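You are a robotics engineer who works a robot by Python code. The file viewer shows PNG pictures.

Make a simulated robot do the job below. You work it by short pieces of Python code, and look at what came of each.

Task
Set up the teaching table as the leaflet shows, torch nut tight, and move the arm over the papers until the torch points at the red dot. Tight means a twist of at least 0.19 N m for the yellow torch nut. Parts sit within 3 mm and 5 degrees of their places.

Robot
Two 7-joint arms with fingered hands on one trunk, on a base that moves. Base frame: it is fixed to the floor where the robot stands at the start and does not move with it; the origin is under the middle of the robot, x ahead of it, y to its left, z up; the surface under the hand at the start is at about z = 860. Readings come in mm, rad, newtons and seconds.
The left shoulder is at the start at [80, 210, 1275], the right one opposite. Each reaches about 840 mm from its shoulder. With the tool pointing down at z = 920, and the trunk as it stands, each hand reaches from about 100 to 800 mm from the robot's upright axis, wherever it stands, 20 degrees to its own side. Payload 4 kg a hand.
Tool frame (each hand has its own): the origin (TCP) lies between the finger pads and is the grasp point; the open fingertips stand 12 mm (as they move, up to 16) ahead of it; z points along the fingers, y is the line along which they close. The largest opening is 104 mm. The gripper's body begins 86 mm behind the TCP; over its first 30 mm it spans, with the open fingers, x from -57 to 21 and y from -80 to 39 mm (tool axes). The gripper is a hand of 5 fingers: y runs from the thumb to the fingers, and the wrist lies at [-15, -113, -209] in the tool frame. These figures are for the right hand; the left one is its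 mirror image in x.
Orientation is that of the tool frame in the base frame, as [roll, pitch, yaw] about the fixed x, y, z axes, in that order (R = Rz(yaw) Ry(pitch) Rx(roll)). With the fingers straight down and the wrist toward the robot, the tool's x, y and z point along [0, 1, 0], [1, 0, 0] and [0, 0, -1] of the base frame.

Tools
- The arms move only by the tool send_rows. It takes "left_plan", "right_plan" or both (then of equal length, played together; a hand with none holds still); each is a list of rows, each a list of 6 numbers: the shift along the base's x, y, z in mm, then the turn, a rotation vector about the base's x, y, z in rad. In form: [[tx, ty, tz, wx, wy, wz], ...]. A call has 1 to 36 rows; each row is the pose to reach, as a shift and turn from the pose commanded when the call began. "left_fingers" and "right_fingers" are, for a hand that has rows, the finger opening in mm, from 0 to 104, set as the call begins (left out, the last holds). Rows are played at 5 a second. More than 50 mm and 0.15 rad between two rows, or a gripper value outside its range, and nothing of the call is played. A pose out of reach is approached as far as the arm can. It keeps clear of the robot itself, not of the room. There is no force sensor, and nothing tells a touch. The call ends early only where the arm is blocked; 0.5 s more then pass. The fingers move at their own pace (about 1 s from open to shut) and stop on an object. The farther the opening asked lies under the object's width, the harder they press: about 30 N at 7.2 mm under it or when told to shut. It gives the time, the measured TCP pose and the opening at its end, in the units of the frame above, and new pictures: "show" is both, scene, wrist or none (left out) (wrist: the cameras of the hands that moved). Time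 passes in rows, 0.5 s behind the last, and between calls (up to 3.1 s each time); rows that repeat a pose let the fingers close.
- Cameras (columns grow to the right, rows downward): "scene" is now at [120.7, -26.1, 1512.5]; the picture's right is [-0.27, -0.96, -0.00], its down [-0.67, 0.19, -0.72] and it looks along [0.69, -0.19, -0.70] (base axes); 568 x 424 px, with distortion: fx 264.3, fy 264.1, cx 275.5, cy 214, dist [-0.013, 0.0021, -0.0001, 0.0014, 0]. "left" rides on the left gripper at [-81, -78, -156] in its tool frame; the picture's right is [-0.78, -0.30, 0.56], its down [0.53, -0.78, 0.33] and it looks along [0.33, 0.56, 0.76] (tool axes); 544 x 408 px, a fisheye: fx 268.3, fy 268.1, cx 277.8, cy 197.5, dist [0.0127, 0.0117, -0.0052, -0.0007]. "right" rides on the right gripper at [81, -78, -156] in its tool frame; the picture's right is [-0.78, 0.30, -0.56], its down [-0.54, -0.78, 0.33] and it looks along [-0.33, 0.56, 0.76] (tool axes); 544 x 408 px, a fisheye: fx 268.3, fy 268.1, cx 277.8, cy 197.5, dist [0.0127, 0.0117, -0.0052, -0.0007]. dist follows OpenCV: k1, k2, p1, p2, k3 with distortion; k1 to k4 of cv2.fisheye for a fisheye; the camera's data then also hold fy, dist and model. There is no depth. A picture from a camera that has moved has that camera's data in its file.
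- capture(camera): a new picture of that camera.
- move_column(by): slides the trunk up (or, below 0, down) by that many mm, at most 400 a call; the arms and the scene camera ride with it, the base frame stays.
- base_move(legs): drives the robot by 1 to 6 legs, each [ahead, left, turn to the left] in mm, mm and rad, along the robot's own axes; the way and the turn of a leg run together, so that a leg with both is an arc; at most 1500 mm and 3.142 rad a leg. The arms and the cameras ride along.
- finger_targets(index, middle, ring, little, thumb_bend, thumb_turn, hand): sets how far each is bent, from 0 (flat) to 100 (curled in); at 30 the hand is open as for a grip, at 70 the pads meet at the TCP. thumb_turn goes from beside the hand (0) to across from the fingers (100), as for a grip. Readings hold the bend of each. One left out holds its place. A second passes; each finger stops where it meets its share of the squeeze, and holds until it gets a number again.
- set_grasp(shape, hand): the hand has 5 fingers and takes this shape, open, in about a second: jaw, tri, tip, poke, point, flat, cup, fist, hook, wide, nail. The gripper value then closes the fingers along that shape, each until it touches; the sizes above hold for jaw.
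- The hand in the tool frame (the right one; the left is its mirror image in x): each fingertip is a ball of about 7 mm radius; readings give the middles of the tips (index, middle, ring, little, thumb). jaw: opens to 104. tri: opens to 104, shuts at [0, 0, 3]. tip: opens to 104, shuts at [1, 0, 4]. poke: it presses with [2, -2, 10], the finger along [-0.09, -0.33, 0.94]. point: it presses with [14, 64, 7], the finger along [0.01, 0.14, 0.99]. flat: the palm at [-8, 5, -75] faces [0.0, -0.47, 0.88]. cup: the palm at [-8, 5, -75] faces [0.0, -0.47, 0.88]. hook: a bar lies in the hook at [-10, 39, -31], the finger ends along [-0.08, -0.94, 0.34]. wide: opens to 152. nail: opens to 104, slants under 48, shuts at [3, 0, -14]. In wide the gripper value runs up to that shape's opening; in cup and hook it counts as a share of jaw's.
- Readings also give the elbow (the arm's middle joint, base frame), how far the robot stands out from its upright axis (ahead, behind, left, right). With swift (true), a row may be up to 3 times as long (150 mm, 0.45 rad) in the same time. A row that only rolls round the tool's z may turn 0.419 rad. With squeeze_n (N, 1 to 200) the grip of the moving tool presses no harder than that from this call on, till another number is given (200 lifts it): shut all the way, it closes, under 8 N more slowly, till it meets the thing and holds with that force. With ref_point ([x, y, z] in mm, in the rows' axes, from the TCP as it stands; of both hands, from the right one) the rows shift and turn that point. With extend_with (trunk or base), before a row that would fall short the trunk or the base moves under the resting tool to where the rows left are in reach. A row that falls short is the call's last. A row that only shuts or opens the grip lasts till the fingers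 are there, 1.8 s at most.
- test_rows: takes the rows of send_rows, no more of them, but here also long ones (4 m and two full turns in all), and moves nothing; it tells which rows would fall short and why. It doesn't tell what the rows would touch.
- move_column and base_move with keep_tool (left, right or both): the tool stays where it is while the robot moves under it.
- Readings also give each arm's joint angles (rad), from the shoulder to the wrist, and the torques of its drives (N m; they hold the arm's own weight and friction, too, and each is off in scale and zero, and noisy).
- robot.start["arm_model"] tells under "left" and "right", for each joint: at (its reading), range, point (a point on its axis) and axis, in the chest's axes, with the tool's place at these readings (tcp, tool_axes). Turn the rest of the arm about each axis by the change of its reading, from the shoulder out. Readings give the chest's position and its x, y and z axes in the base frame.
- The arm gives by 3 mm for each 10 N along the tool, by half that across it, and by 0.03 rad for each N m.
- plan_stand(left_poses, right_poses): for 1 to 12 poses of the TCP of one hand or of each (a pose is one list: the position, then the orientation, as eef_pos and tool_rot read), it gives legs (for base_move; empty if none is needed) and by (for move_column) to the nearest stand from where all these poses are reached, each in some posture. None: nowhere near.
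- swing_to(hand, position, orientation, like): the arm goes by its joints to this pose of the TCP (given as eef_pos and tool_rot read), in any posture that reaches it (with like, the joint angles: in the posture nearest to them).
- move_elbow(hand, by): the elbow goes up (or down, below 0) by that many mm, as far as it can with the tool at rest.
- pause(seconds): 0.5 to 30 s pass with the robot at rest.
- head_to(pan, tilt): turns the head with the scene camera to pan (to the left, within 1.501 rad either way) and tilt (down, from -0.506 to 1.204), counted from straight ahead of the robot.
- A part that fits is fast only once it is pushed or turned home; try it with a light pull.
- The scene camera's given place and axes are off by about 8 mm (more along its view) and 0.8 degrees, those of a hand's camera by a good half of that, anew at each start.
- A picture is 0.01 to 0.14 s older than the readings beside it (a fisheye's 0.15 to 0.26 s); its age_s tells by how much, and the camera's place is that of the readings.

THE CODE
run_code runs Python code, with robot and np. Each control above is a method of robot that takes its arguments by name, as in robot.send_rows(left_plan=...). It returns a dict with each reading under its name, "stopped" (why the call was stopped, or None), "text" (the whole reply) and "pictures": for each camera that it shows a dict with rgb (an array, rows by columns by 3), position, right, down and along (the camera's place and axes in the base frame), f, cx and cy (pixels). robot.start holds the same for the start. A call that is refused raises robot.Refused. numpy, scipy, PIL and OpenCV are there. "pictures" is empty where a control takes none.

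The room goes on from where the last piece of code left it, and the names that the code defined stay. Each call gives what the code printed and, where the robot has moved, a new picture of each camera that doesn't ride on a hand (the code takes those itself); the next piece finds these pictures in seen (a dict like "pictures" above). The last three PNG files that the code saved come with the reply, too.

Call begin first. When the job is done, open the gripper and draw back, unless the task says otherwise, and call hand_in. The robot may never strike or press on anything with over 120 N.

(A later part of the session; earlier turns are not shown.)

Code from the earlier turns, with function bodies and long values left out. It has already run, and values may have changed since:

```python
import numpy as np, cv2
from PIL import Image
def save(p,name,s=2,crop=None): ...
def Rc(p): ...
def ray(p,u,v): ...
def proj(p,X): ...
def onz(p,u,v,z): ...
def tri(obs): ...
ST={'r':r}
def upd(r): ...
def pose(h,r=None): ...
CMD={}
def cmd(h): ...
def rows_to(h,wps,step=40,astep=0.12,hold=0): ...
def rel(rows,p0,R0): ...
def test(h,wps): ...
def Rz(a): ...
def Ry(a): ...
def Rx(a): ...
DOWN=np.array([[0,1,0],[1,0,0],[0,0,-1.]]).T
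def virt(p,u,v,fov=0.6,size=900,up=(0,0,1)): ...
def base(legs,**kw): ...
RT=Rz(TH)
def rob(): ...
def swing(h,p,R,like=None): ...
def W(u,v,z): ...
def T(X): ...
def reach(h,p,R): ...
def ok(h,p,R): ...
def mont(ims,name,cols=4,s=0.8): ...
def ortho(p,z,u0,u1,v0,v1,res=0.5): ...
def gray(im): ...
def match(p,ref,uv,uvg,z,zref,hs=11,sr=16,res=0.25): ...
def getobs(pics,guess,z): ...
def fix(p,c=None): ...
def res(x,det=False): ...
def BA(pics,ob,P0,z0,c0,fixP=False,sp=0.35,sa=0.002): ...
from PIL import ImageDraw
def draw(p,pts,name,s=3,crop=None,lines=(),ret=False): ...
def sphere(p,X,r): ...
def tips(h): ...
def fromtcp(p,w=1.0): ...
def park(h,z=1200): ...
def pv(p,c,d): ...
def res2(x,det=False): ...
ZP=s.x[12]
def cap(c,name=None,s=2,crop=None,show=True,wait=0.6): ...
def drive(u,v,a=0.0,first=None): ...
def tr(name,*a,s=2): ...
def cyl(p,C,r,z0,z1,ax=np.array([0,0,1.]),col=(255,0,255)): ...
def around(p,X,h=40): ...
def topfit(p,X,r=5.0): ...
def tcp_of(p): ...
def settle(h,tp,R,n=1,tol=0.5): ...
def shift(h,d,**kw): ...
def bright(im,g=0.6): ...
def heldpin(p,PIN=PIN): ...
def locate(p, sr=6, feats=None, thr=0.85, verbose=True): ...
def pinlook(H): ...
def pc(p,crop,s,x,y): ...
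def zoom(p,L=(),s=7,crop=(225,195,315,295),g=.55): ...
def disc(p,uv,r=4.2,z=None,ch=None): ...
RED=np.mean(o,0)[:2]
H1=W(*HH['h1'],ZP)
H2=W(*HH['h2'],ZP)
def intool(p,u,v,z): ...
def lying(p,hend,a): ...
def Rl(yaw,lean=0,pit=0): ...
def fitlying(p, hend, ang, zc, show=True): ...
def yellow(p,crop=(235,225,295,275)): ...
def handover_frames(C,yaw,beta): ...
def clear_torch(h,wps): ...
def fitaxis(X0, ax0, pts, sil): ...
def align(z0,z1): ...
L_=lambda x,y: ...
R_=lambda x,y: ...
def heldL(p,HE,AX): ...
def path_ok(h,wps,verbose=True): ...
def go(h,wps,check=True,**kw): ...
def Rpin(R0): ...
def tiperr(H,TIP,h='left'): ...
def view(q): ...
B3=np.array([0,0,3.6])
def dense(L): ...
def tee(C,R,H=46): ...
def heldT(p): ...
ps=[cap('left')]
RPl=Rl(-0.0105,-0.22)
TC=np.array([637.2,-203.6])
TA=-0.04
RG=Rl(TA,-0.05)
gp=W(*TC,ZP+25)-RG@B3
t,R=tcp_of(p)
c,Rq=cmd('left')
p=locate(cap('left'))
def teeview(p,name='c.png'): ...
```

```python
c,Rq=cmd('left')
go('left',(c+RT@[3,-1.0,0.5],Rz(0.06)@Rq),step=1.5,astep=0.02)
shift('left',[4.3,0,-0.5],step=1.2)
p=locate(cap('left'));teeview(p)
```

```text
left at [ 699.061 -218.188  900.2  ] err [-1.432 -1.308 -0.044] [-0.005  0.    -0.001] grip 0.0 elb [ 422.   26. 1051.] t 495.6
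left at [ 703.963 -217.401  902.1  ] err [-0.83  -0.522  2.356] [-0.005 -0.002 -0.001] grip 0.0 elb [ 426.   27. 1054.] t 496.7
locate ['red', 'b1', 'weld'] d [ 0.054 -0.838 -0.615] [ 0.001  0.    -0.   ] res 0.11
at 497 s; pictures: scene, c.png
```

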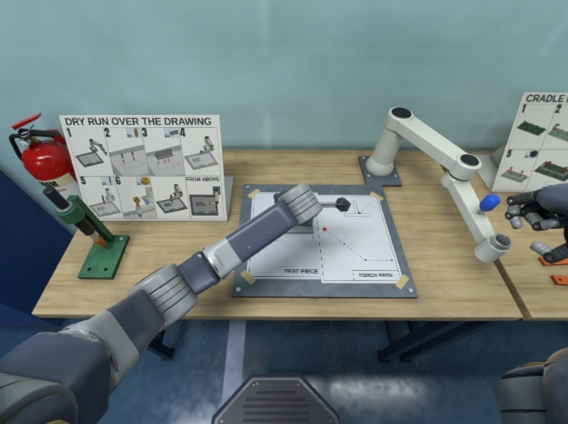

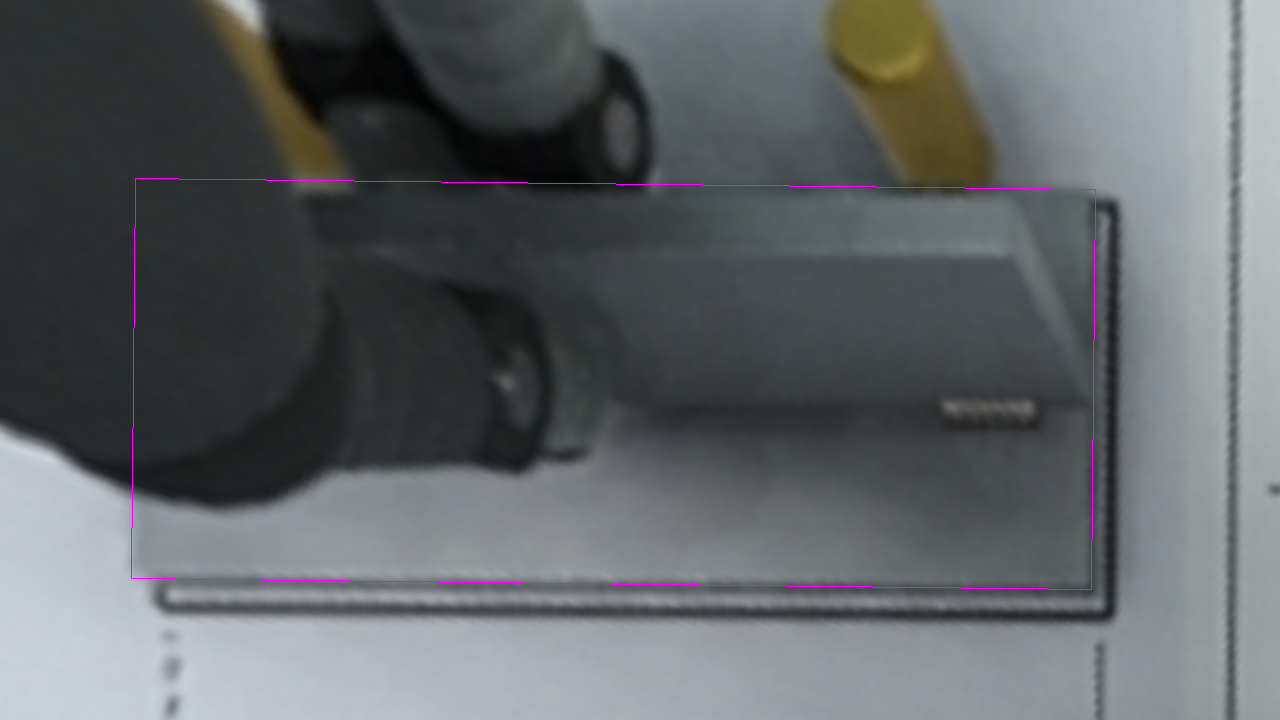

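```python
shift('left',[-0.8,0,0],quiet=True)
go('left',(None,None),fing=30,hold=5)
shift('left',[0,0,45],step=10)
go('left',(W(720,-130,990),Rl(-0.1)))
p=locate(cap('left'));teeview(p);save(p,'w.png',2)
mont([zoom(p,cyl(p,H,6,0,25.3),10,around(p,H+[0,0,12],25),.8) for H in(H1,H2)],'m.png',2,1)
```

```text
left at [ 703.239 -217.481  900.8  ] err [-0.754 -0.601  1.056] [-0.005 -0.002 -0.001] grip 29.7 elb [ 422.   30. 1054.] t 499.8
left at [ 703.138 -218.072  946.2  ] err [-0.855 -1.193  1.456] [-0.005 -0.002 -0.001] grip 29.7 elb [ 433.   24. 1063.] t 501.3
left at [ 719.507 -129.869  989.   ] err [-0.493  0.131 -1.   ] [-0.    -0.002  0.002] grip 29.7 elb [ 419.   88. 1055.] t 502.4
locate ['red', 'weld', 't1'] d [ 0.817  0.313 -0.004] [ 0. -0.  0.] res 0.05
at 503 s; pictures: scene, c.png, w.png, m.png
```

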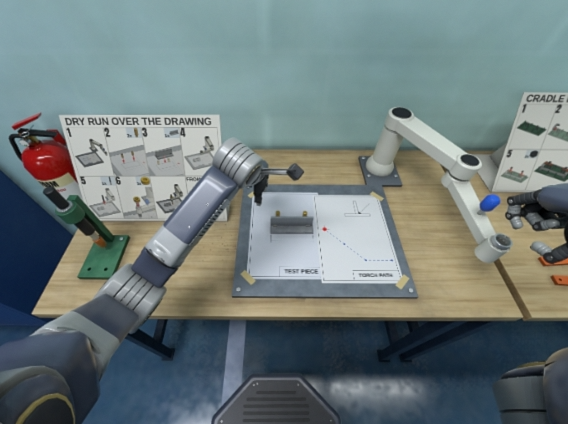

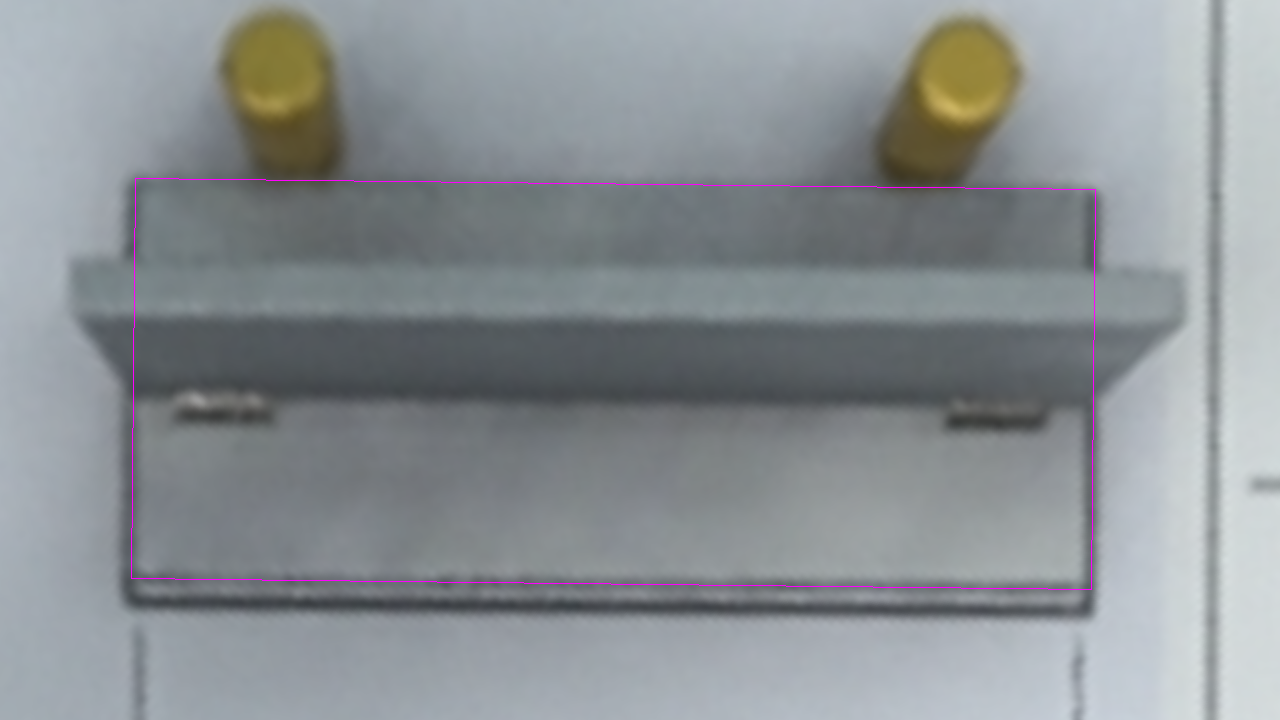

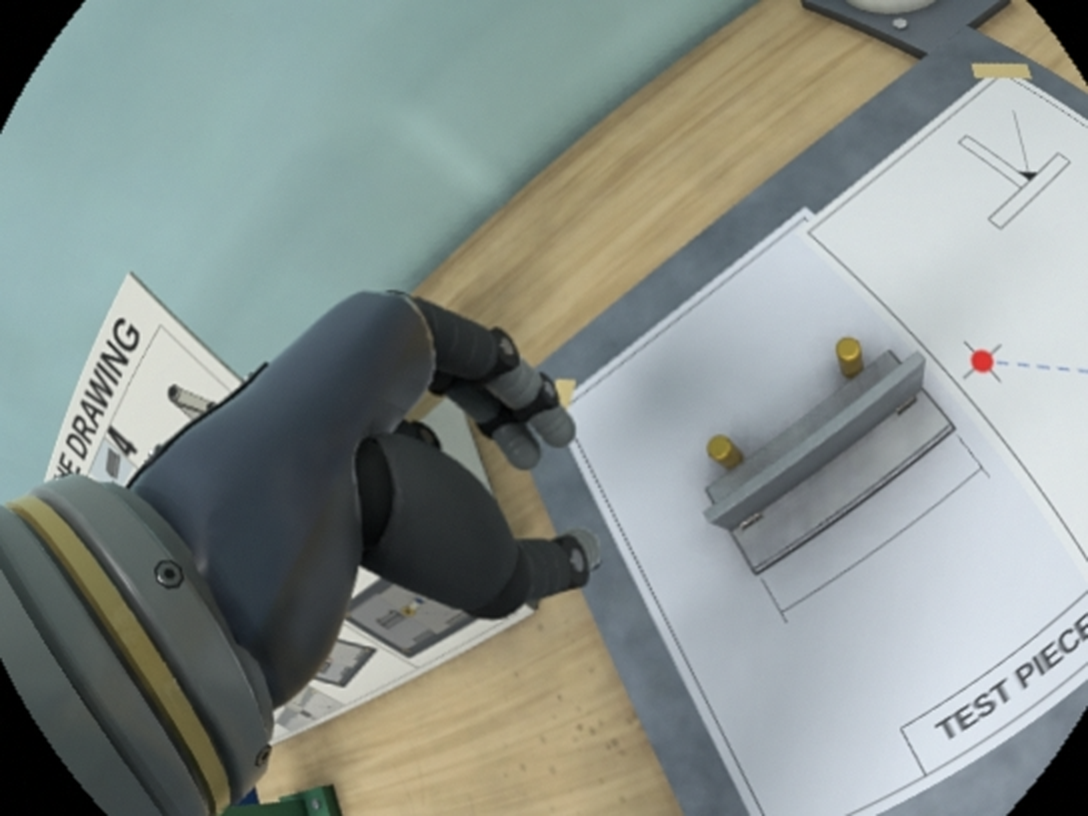

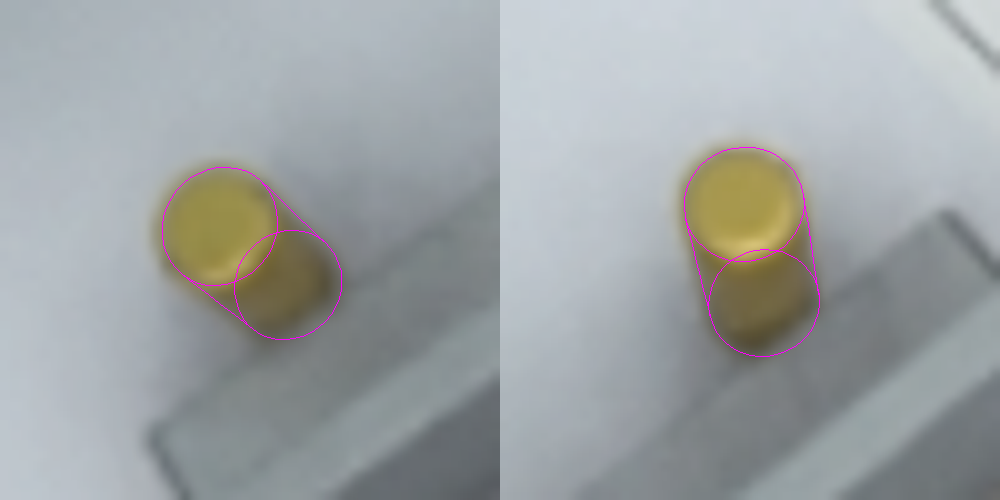

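```python
go('left',[(W(620,-100,1060),Rl(-0.1)),(W(470,130,1200),Rl(0))])
print(T(pose('right')[0]))
upd(robot.set_grasp(shape='tri',hand='right'))
U_=[]
for i,(tp,R) in enumerate([((560,-620,1150),Rl(-0.9)),((640,-520,1120),Rl(-1.2)),((480,-700,1130),Rl(-0.6,0,-0.2))]):
    try: go('right',(W(*tp),R),fing=40)
    except RuntimeError as ex: print(ex);continue
    U_.append(cap('right','u%d'%i,2))
```

```text
left at [ 467.195  128.652 1199.1  ] err [-2.805 -1.348 -0.9  ] [ 0.    -0.007  0.001] grip 29.7 elb [ 215.  332. 1219.] t 505.9
[ 479.065 -562.795 1150.7  ]
right at [ 558.92  -620.955 1148.3  ] err [-1.08  -0.955 -1.7  ] [-0.001  0.003  0.002] grip 40.0 elb [ 245. -675. 1221.] t 509.8
right at [ 639.892 -521.558 1118.9  ] err [-0.108 -1.558 -1.1  ] [-0.004  0.004  0.001] grip 40.0 elb [ 377. -641. 1323.] t 512.3
right at [ 479.512 -702.866 1127.7  ] err [-0.488 -2.866 -2.3  ] [-0.002  0.002  0.002] grip 40.0 elb [ 152. -592. 1081.] t 515.7
at 516 s; pictures: scene, u0.png, u1.png, u2.png
```

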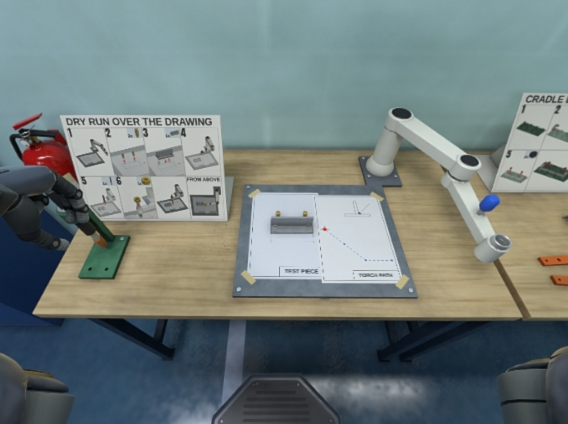

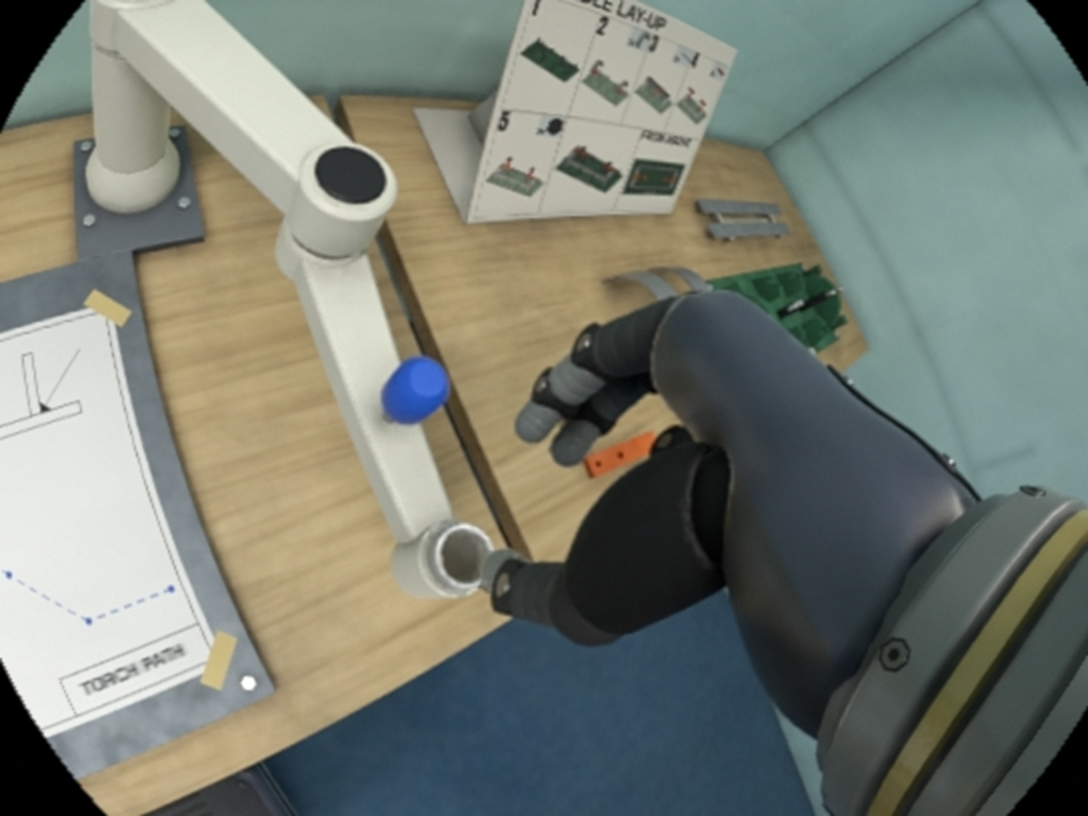

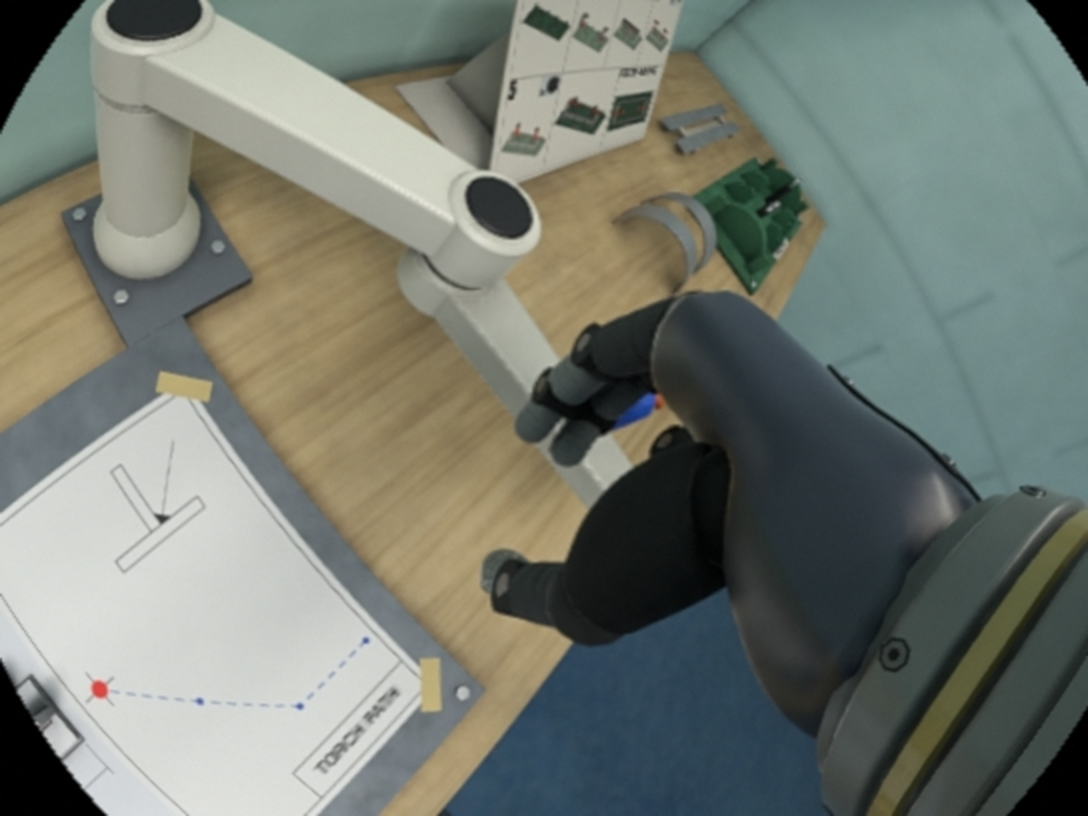

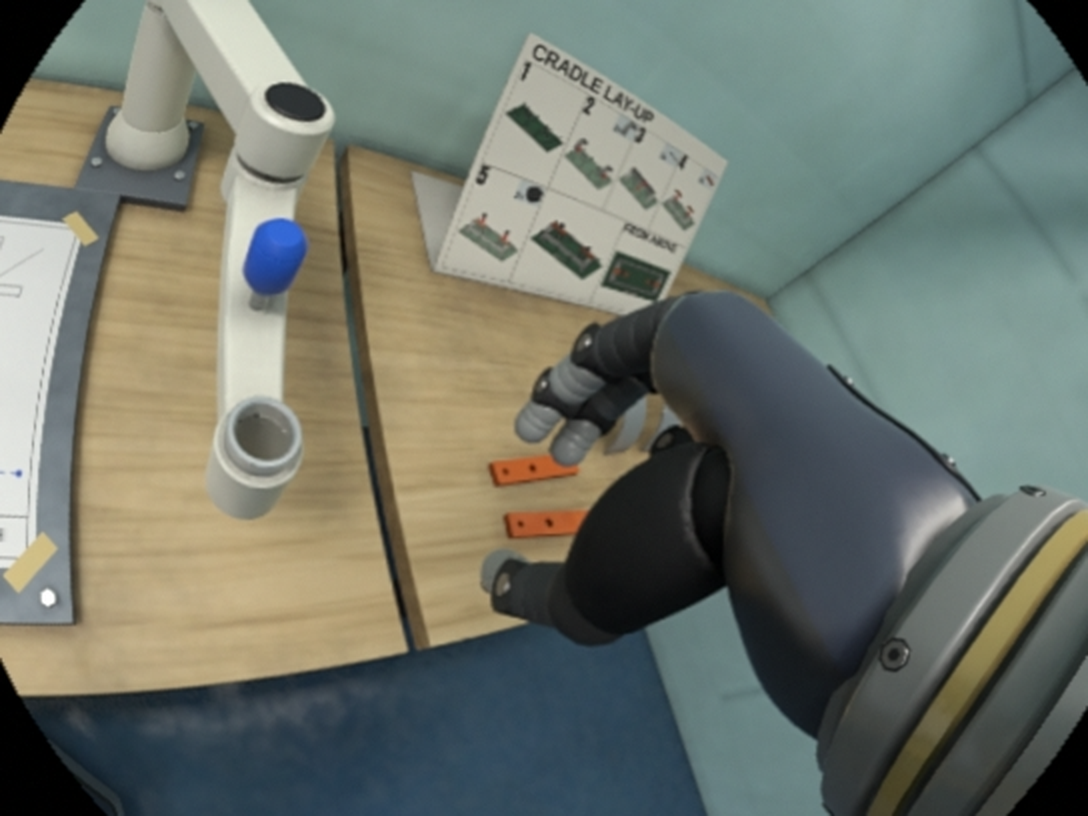

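```python
u0,u1,u2=U_
E=tr('elbow top',(u0,350,175),(u1,498,207),(u2,295,102))
Kn=tr('knob top',(u0,428,378),(u2,280,238))
So=tr('socket top',(u0,463,556),(u2,263,434))
tr('b1',(u0,87,146),(u1,79,215));tr('b2',(u0,89,220),(u1,121,297),(u2,96,160));tr('b3',(u0,184,202),(u1,218,247),(u2,180,175));tr('b4',(u0,176,133),(u2,194,124))
print('col top',T(onz(u1,154/2,12/2,E[2])))
mont([draw(u0,[],'',10,(190,245,260,315),ret=True),draw(u2,[],'',10,(95,190,165,260),ret=True),draw(u0,[],'',10,(170,160,240,230),ret=True),draw(u2,[],'',10,(100,95,170,165),ret=True)],'m.png',2,1)
```

```text
elbow top [ 750.423 -641.564 1081.467] 0.5
knob top [ 626.198 -636.63  1082.564] 1.8
socket top [ 540.826 -632.313 1048.588] 0.3
b1 [1001.907 -491.24   871.988] 0.4
b2 [ 906.966 -489.718  876.686] 0.1
b3 [ 907.745 -581.855  873.95 ] 0.3
b4 [ 995.85  -583.928  877.595] 0.1
col top [ 954.014 -536.59  1081.467]
at 516 s; pictures: m.png
```

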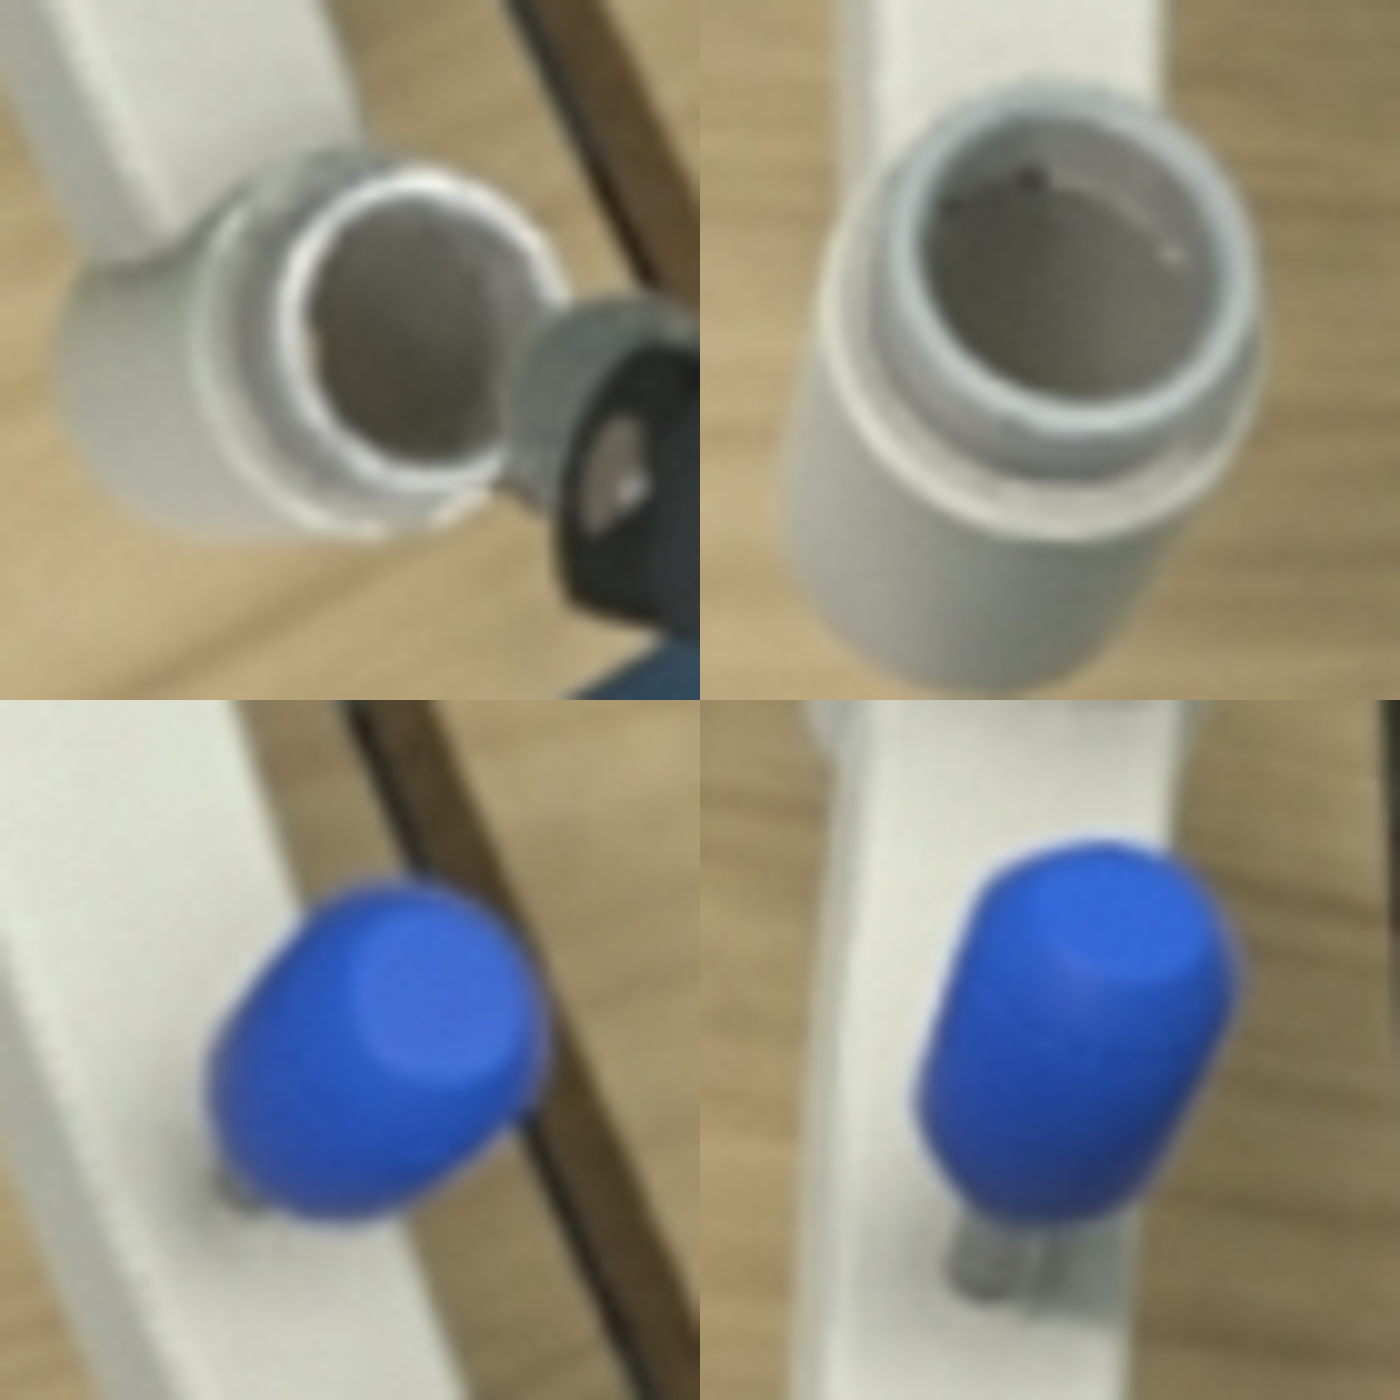

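```python
Kn=tr('knob top',(u0,(170+435/10)*2,(160+298/10)*2),(u2,(100+420/10)*2,(95+222/10)*2))
COL=np.array([953.5,-536.6]);E0=E[:2]
L1=np.linalg.norm(E0-COL);L2=np.linalg.norm(So[:2]-E0);LK=np.linalg.norm(Kn[:2]-E0)
th1=np.arctan2(*(E0-COL)[::-1])%(2*np.pi);th2=np.arctan2(*(So[:2]-E0)[::-1])%(2*np.pi)
def ik(S):
    d=S-COL;r=np.linalg.norm(d);rl=np.arccos((r*r-L1*L1-L2*L2)/(2*L1*L2))
    a=np.arctan2(d[1],d[0])%(2*np.pi)+np.arctan2(L2*np.sin(rl),L1+L2*np.cos(rl));return a,a-rl
def fk(a,b,l): return COL+L1*np.array([np.cos(a),np.sin(a)])+l*np.array([np.cos(b),np.sin(b)])
a1,b1_=ik(RED);print(L1,L2,LK,np.degrees([th1,th2,a1,b1_]),fk(th1,th2,LK),fk(a1,b1_,LK))
Y0=0.7;KZ=Kn[2]-17+3.6
KB=np.array([0,0.5,0])
go('right',[(W(560,-650,1140),Rl(0.1)),(W(*Kn[:2],1125)-Rl(Y0)@KB,Rl(Y0))],fing=50)
p=cap('right');save(p,'w.png',2)
draw(p,p['tips'],'c.png',6,(190,160,340,320),cyl(p,W(*Kn[:2],0),14,Kn[2]-35,Kn[2]-6)+cyl(p,W(*Kn[:2],0),8.5,Kn[2],Kn[2]))
path_ok('right',[(W(*Kn[:2],KZ),Rl(Y0))]+[(W(*fk(th1+(a1-th1)*s,th2+(b1_-th2)*s,LK),KZ),Rl(Y0+(b1_-th2)*s)) for s in np.linspace(0,1,7)[1:]])
```

```text
knob top [ 625.808 -636.533 1084.417] 0.2
228.59925122216237 209.80123453359985 124.717014487857 [207.333 177.473 175.64   99.547] [ 625.828 -636.065] [ 704.877 -396.232]
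right at [ 624.089 -637.958 1123.5  ] err [-1.337 -1.103 -1.5  ] [ 0.003 -0.001 -0.002] grip 48.5 elb [ 303. -652. 1173.] t 519.3
7 every row is in reach
at 520 s; pictures: scene, w.png, c.png
```

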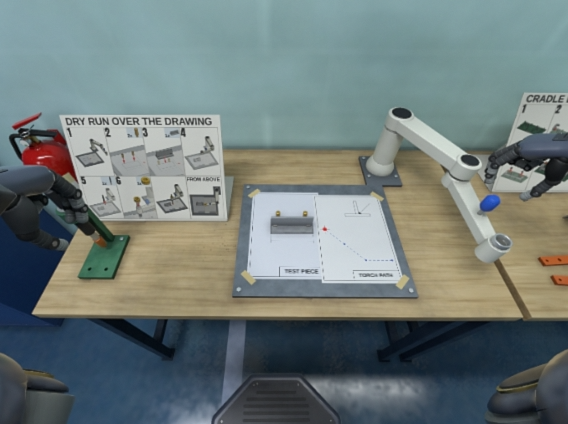

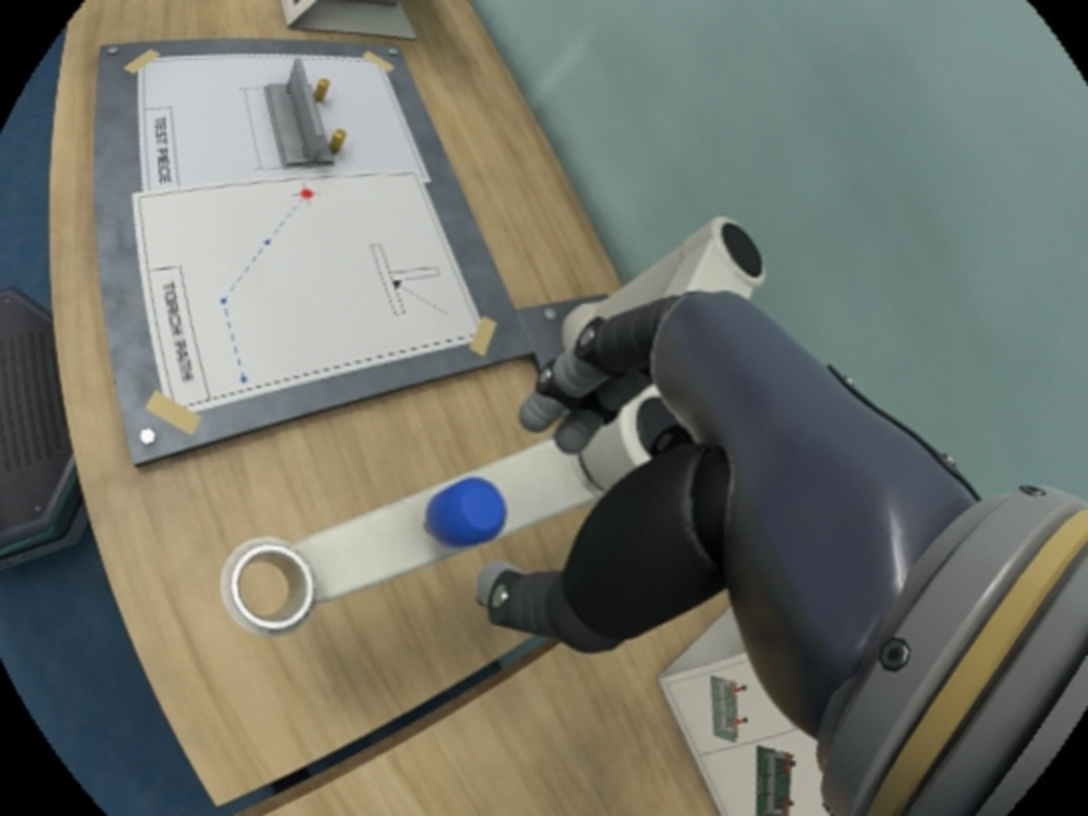

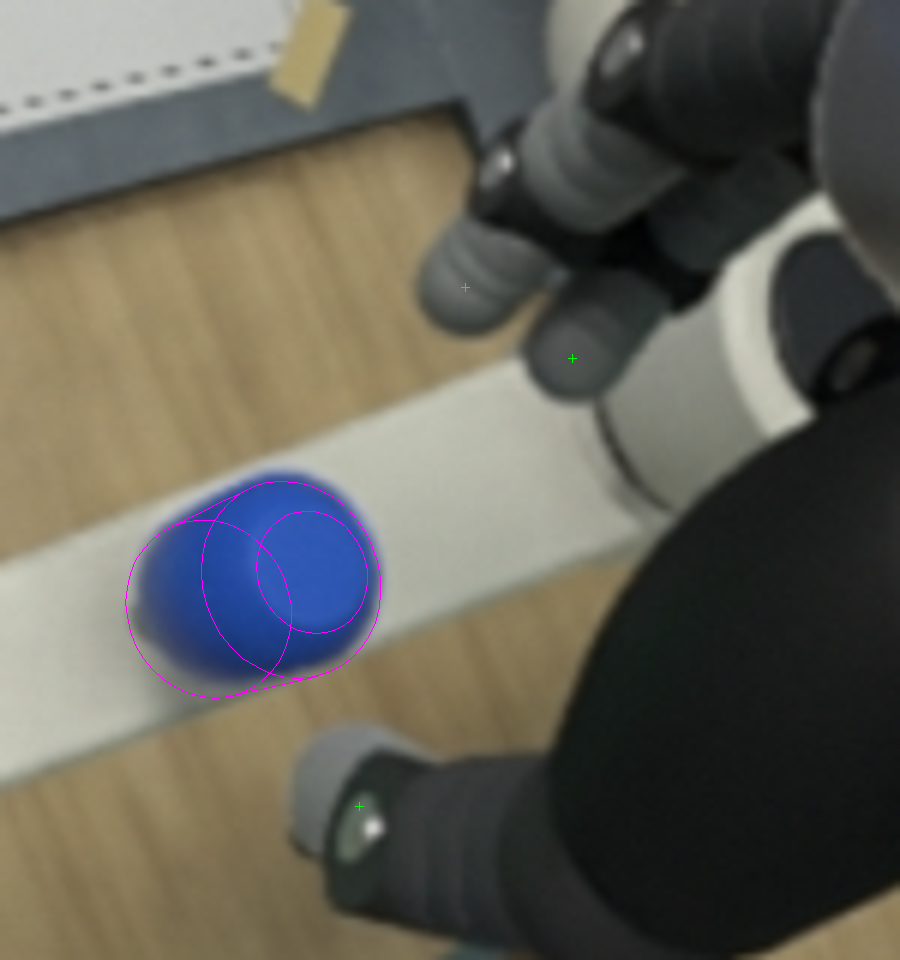

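```python
def armwp(s,z=None):
    R=Rl(Y0+(b1_-th2)*s);return (W(*fk(th1+(a1-th1)*s,th2+(b1_-th2)*s,LK),z or KZ)-R@KB+OFF,R)
OFF=RT@[1.6,1.4,1]
go('right',armwp(0),step=10)
r=go('right',(None,None),fing=23,hold=7,squeeze_n=25);print(r['right_fingertips'])
pa=cap('right')
go('right',[armwp(s) for s in np.linspace(0,1/6,8)[1:]])
pb=cap('right');print(ST['r']['right_fingertips'])
def sockline(p,S): return cyl(p,W(*S,0),18,So[2],So[2])
mont([draw(q,[],'',2.5,(20,140,380,400),sockline(q,fk(th1+(a1-th1)*s,th2+(b1_-th2)*s,L2)),ret=True) for q,s in((pa,0),(pb,1/6))],'m.png',2,1)
```

```text
right at [ 624.851 -636.465 1071.7  ] err [-2.195 -1.478 -0.317] [ 0.003 -0.001 -0.002] grip 48.5 elb [ 291. -642. 1144.] t 522.1
right at [ 624.718 -636.646 1072.1  ] err [-2.327 -1.659  0.083] [ 0.003 -0.001 -0.002] grip 22.3 elb [ 291. -642. 1144.] t 524.8
[[9.1, 17.8, 3.9], [-9.5, 18.4, 3.6], [-24.6, -6.2, -60.2], [-35.7, -8.2, -65.4], [-0.3, -19.6, 3.2]]
right at [ 621.035 -589.86  1072.4  ] err [-1.57  -1.969  0.383] [ 0.002  0.001 -0.   ] grip 22.5 elb [ 275. -630. 1119.] t 527.3
[[8.0, 18.7, 4.5], [-8.8, 17.7, 4.2], [-25.6, -6.9, -54.4], [-35.6, -8.0, -61.0], [0.6, -19.6, 3.1]]
at 528 s; pictures: scene, m.png
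```

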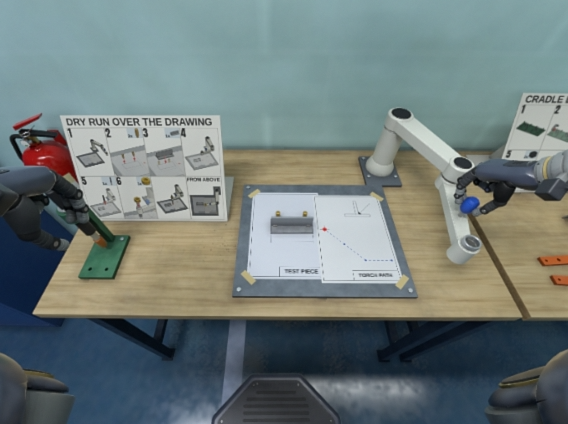

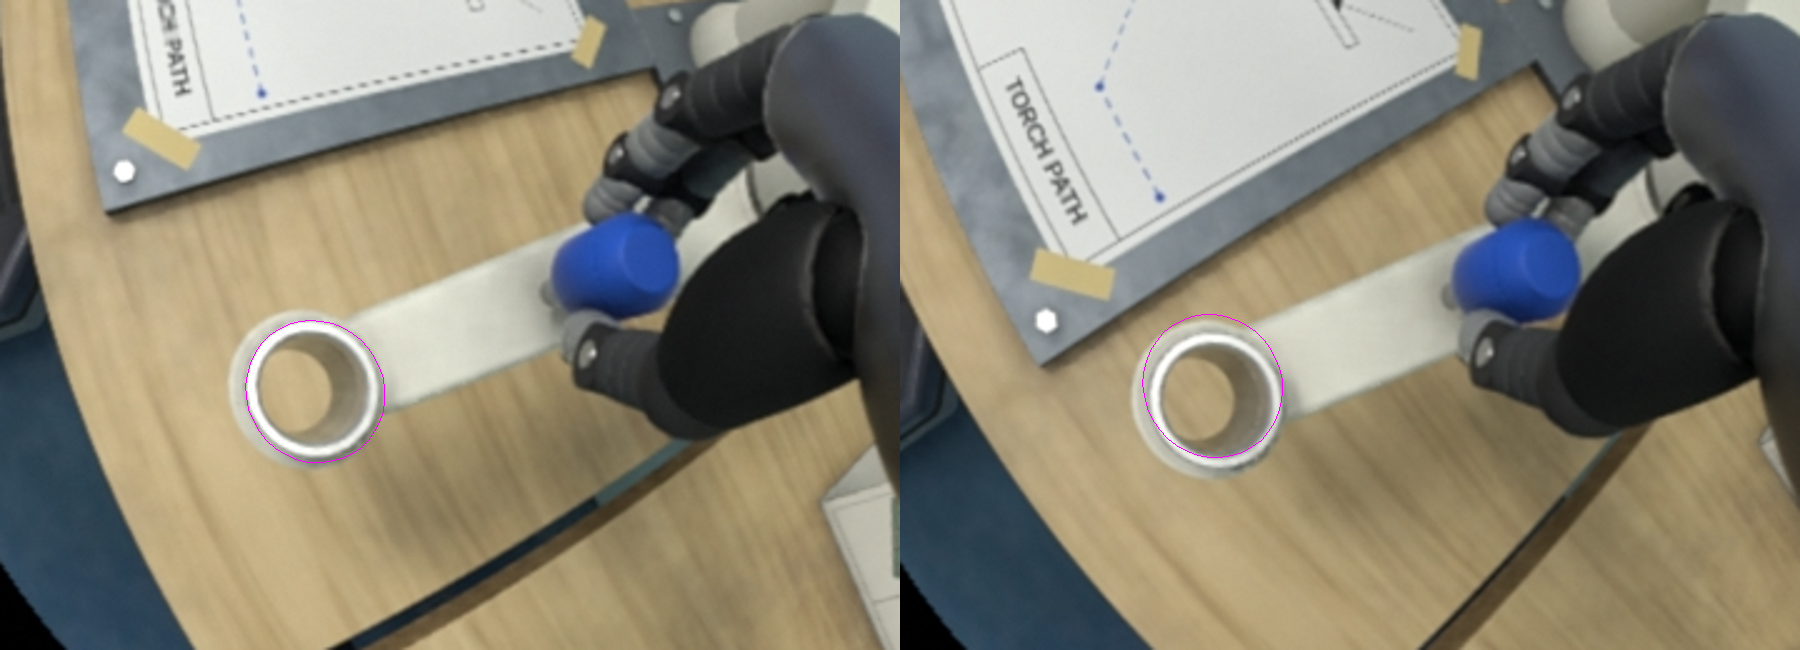

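```python
go('right',[armwp(s) for s in np.linspace(1/6,1,34)[1:]])
p=locate(cap('right'));save(p,'w.png',2)
def sockview(p,name='c.png',z=None,C=None):
    C=RED if C is None else C
    im,U,V=ortho(p,z or So[2],C[0]-35,C[0]+35,C[1]-35,C[1]+35,0.1);im=Image.fromarray(im);d=ImageDraw.Draw(im)
    for r_ in(13,18): d.ellipse([350-r_*10,350-r_*10,350+r_*10,350+r_*10],outline=(255,0,255))
    if name: im.save(name)
    return np.asarray(im)
sockview(p);
```

```text
right at [ 704.942 -394.185 1071.5  ] err [-1.14   0.34  -0.517] [ 0.001 -0.    -0.001] grip 21.9 elb [ 438. -540. 1132.] t 535.0
locate ['b1', 'b2', 'c4', 'weld'] d [-1.065 -0.055 -0.101] [-0.  0.  0.] res 0.09
at 536 s; pictures: scene, w.png, c.png
```

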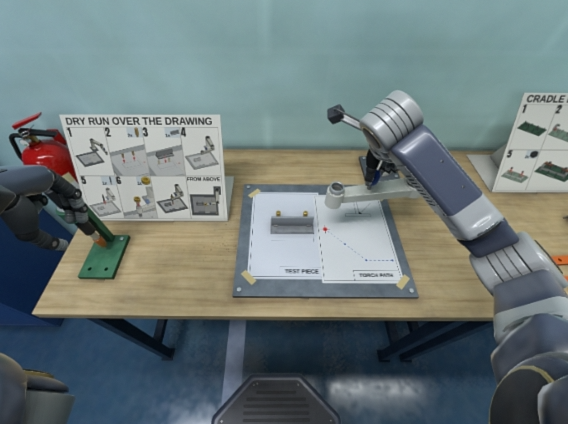

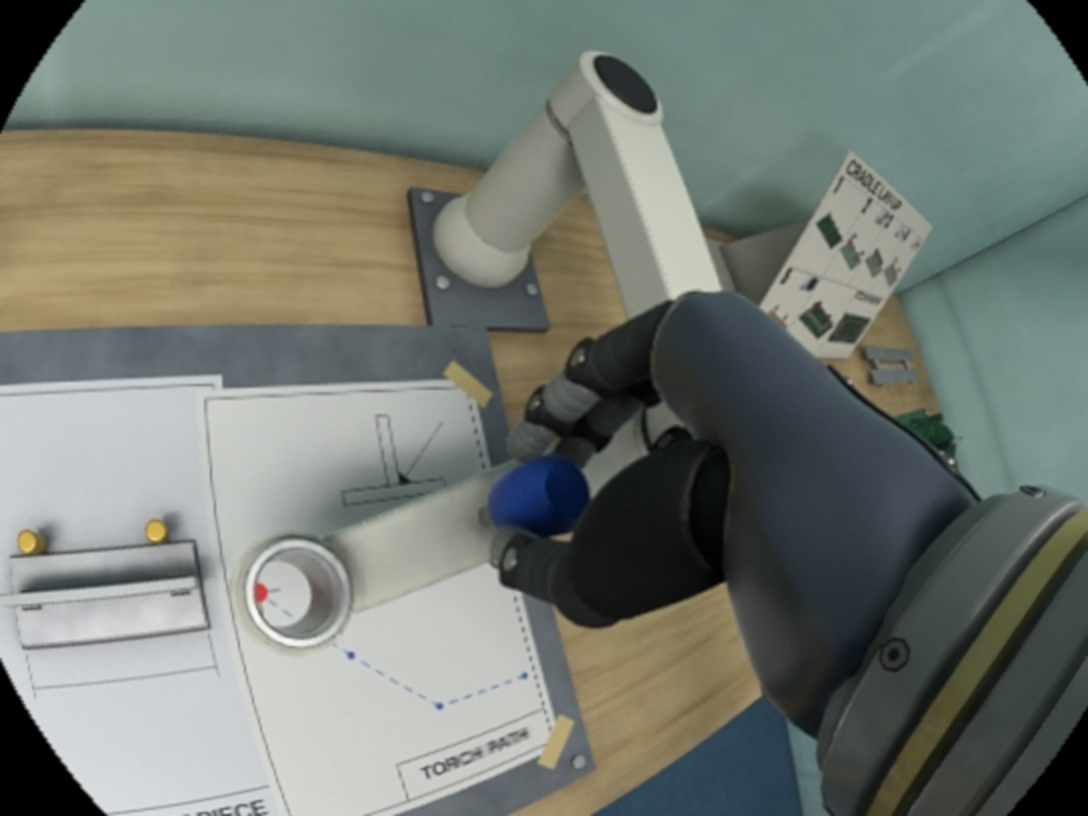

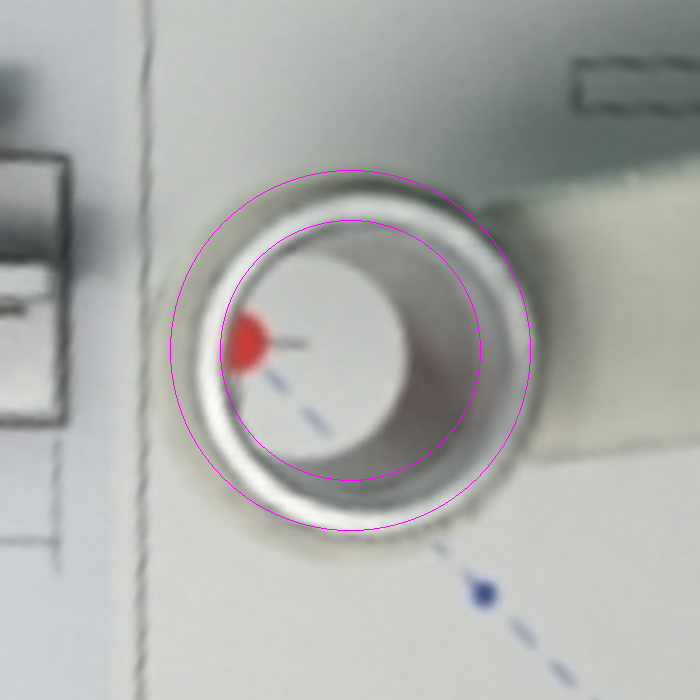

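```python
shift('right',[0.8,1.7,0],hold=2,quiet=True)
go('right',(None,None),fing=50,hold=5)
shift('right',[0,0,50],step=12)
pa=locate(cap('right'))
go('right',(W(690,-400,1130),Rl(0.4)))
pb=locate(cap('right'));save(pb,'w.png',2)
mont([sockview(pa,None),sockview(pb,None)],'m.png',2,1)
```

```text
right at [ 705.322 -393.742 1071.2  ] err [-1.56  -0.917 -0.817] [ 0.    -0.001  0.001] grip 49.8 elb [ 442. -541. 1134.] t 538.5
right at [ 706.669 -394.175 1121.8  ] err [-0.213 -1.35  -0.217] [ 0.001 -0.     0.001] grip 49.8 elb [ 458. -538. 1165.] t 539.9
locate ['b1', 'b2', 'c3', 'c4', 'weld'] d [-0.908 -0.68  -0.415] [-0.001  0.    -0.   ] res 0.14
right at [ 689.672 -402.231 1128.5  ] err [-0.328 -2.231 -1.5  ] [-0.004 -0.     0.   ] grip 49.8 elb [ 399. -590. 1146.] t 542.6
locate ['red', 'b1', 'b2'] d [-0.533 -0.324  0.009] [-0.  0.  0.] res 0.05
at 543 s; pictures: scene, w.png, m.png
```

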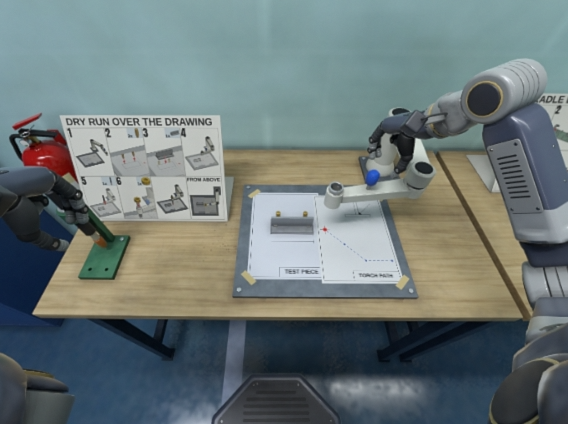

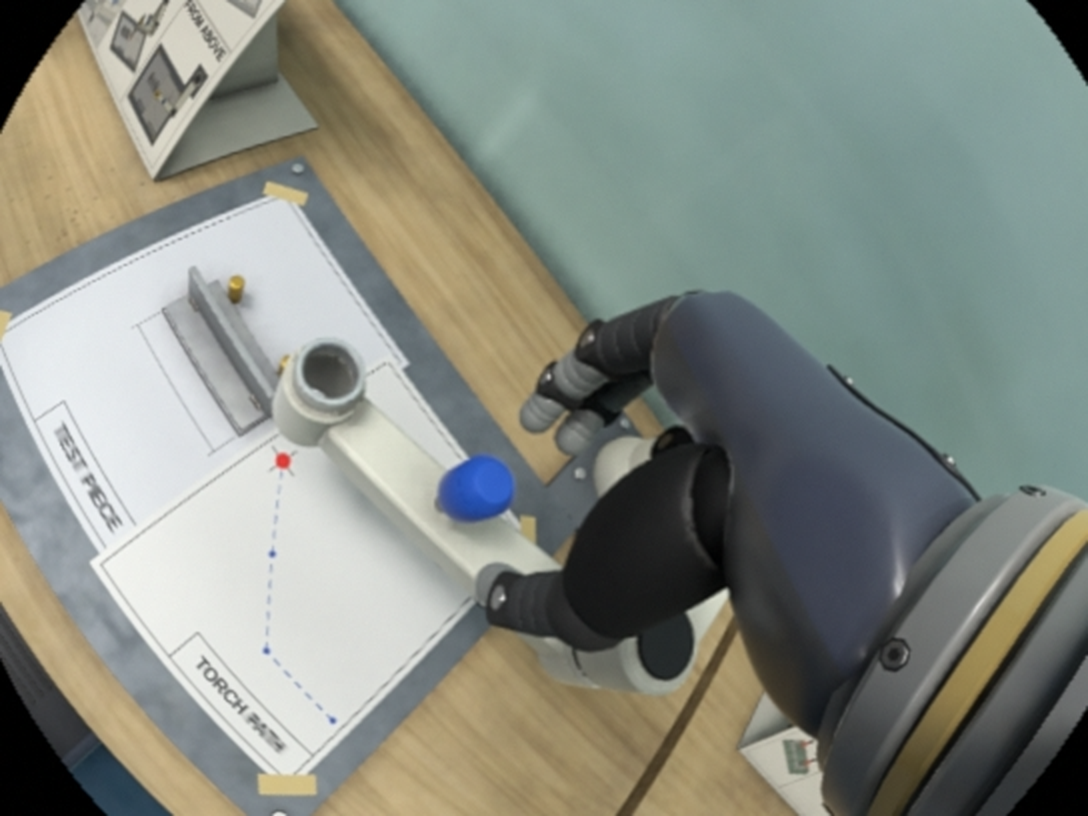

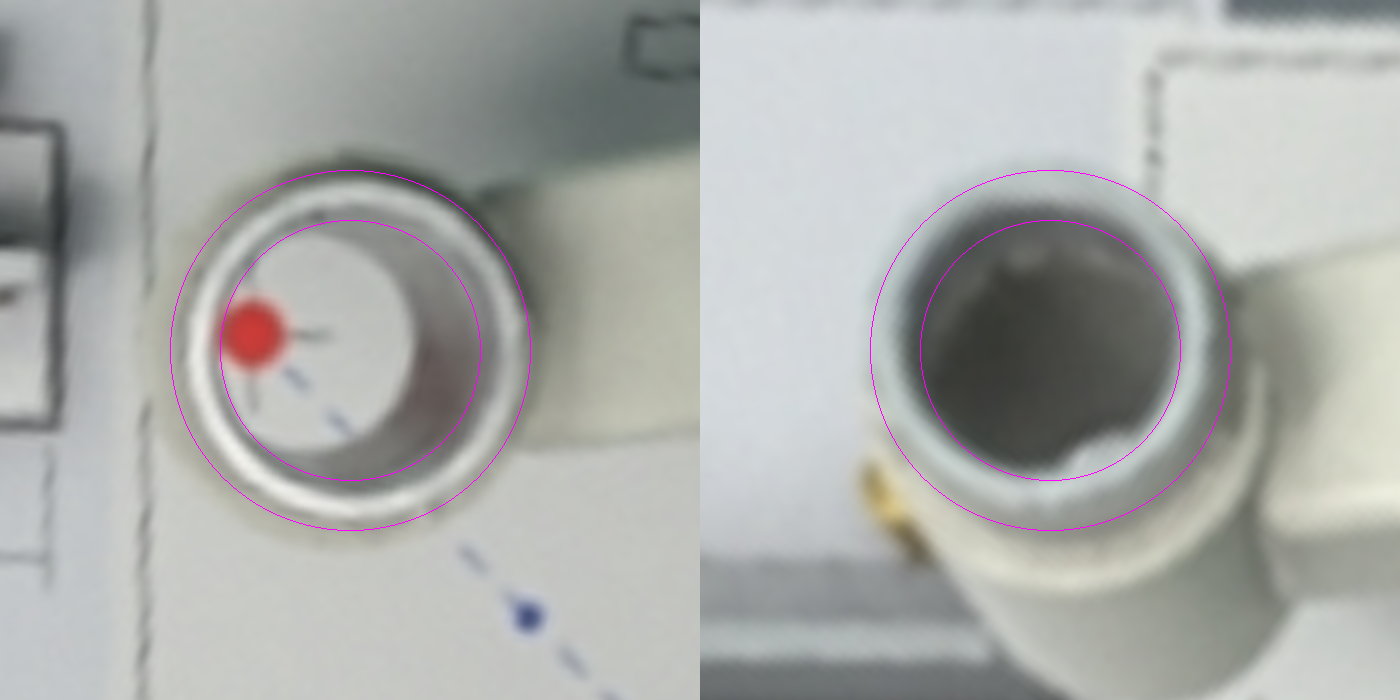

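```python
SOCK=np.array([RED[0]+0.2,RED[1]-0.9,1051.])
go('right',[(W(600,-420,1170),Rl(0.3)),(W(540,-380,1170),Rl(0.3))])
o,Rr=rob();go('left',(o+Rr@[300,400,1200],Rr@DOWN))
r=upd(robot.move_column(by=170));CMD.clear()
drive(130,170)
print(T(pose('right')[0]),ST['r']['chest position'],ST['r']['trunk travel left (down, up)'])
go('right',(W(560,170,1130),Rl(0.6)))
k0=cap('right','k0',2)
go('right',(W(560,230,1080),Rl(-0.1)))
k1=cap('right','k1',2)
```

```text
right at [ 538.78  -382.267 1169.1  ] err [-1.22  -2.267 -0.9  ] [-0.002 -0.006 -0.003] grip 49.8 elb [ 334. -653. 1203.] t 544.7
left at [ 446.102  226.798 1199.   ] err [-1.39  -3.588 -1.   ] [-0.001 -0.005 -0.001] grip 29.7 elb [ 152.  310. 1174.] t 546.4
base [194.7, -359.6, 0.167] out [458.0, 270.0, 543.0, 556.0] t 552.2
T [131.196 171.983   0.   ]
[ 519.35   -35.965 1338.5  ] [195.8, -356.2, 1450.3] [-825.0, 15.0]
right at [ 561.963  169.19  1129.7  ] err [ 1.963 -0.81  -0.3  ] [-0.002 -0.003 -0.001] grip 49.8 elb [ 402. -197. 1279.] t 554.4
right at [ 560.587  230.089 1079.   ] err [ 0.587  0.089 -1.   ] [-0.001 -0.003  0.003] grip 49.8 elb [ 418.  -70. 1238.] t 556.8
at 557 s; pictures: scene, k0.png, k1.png
```

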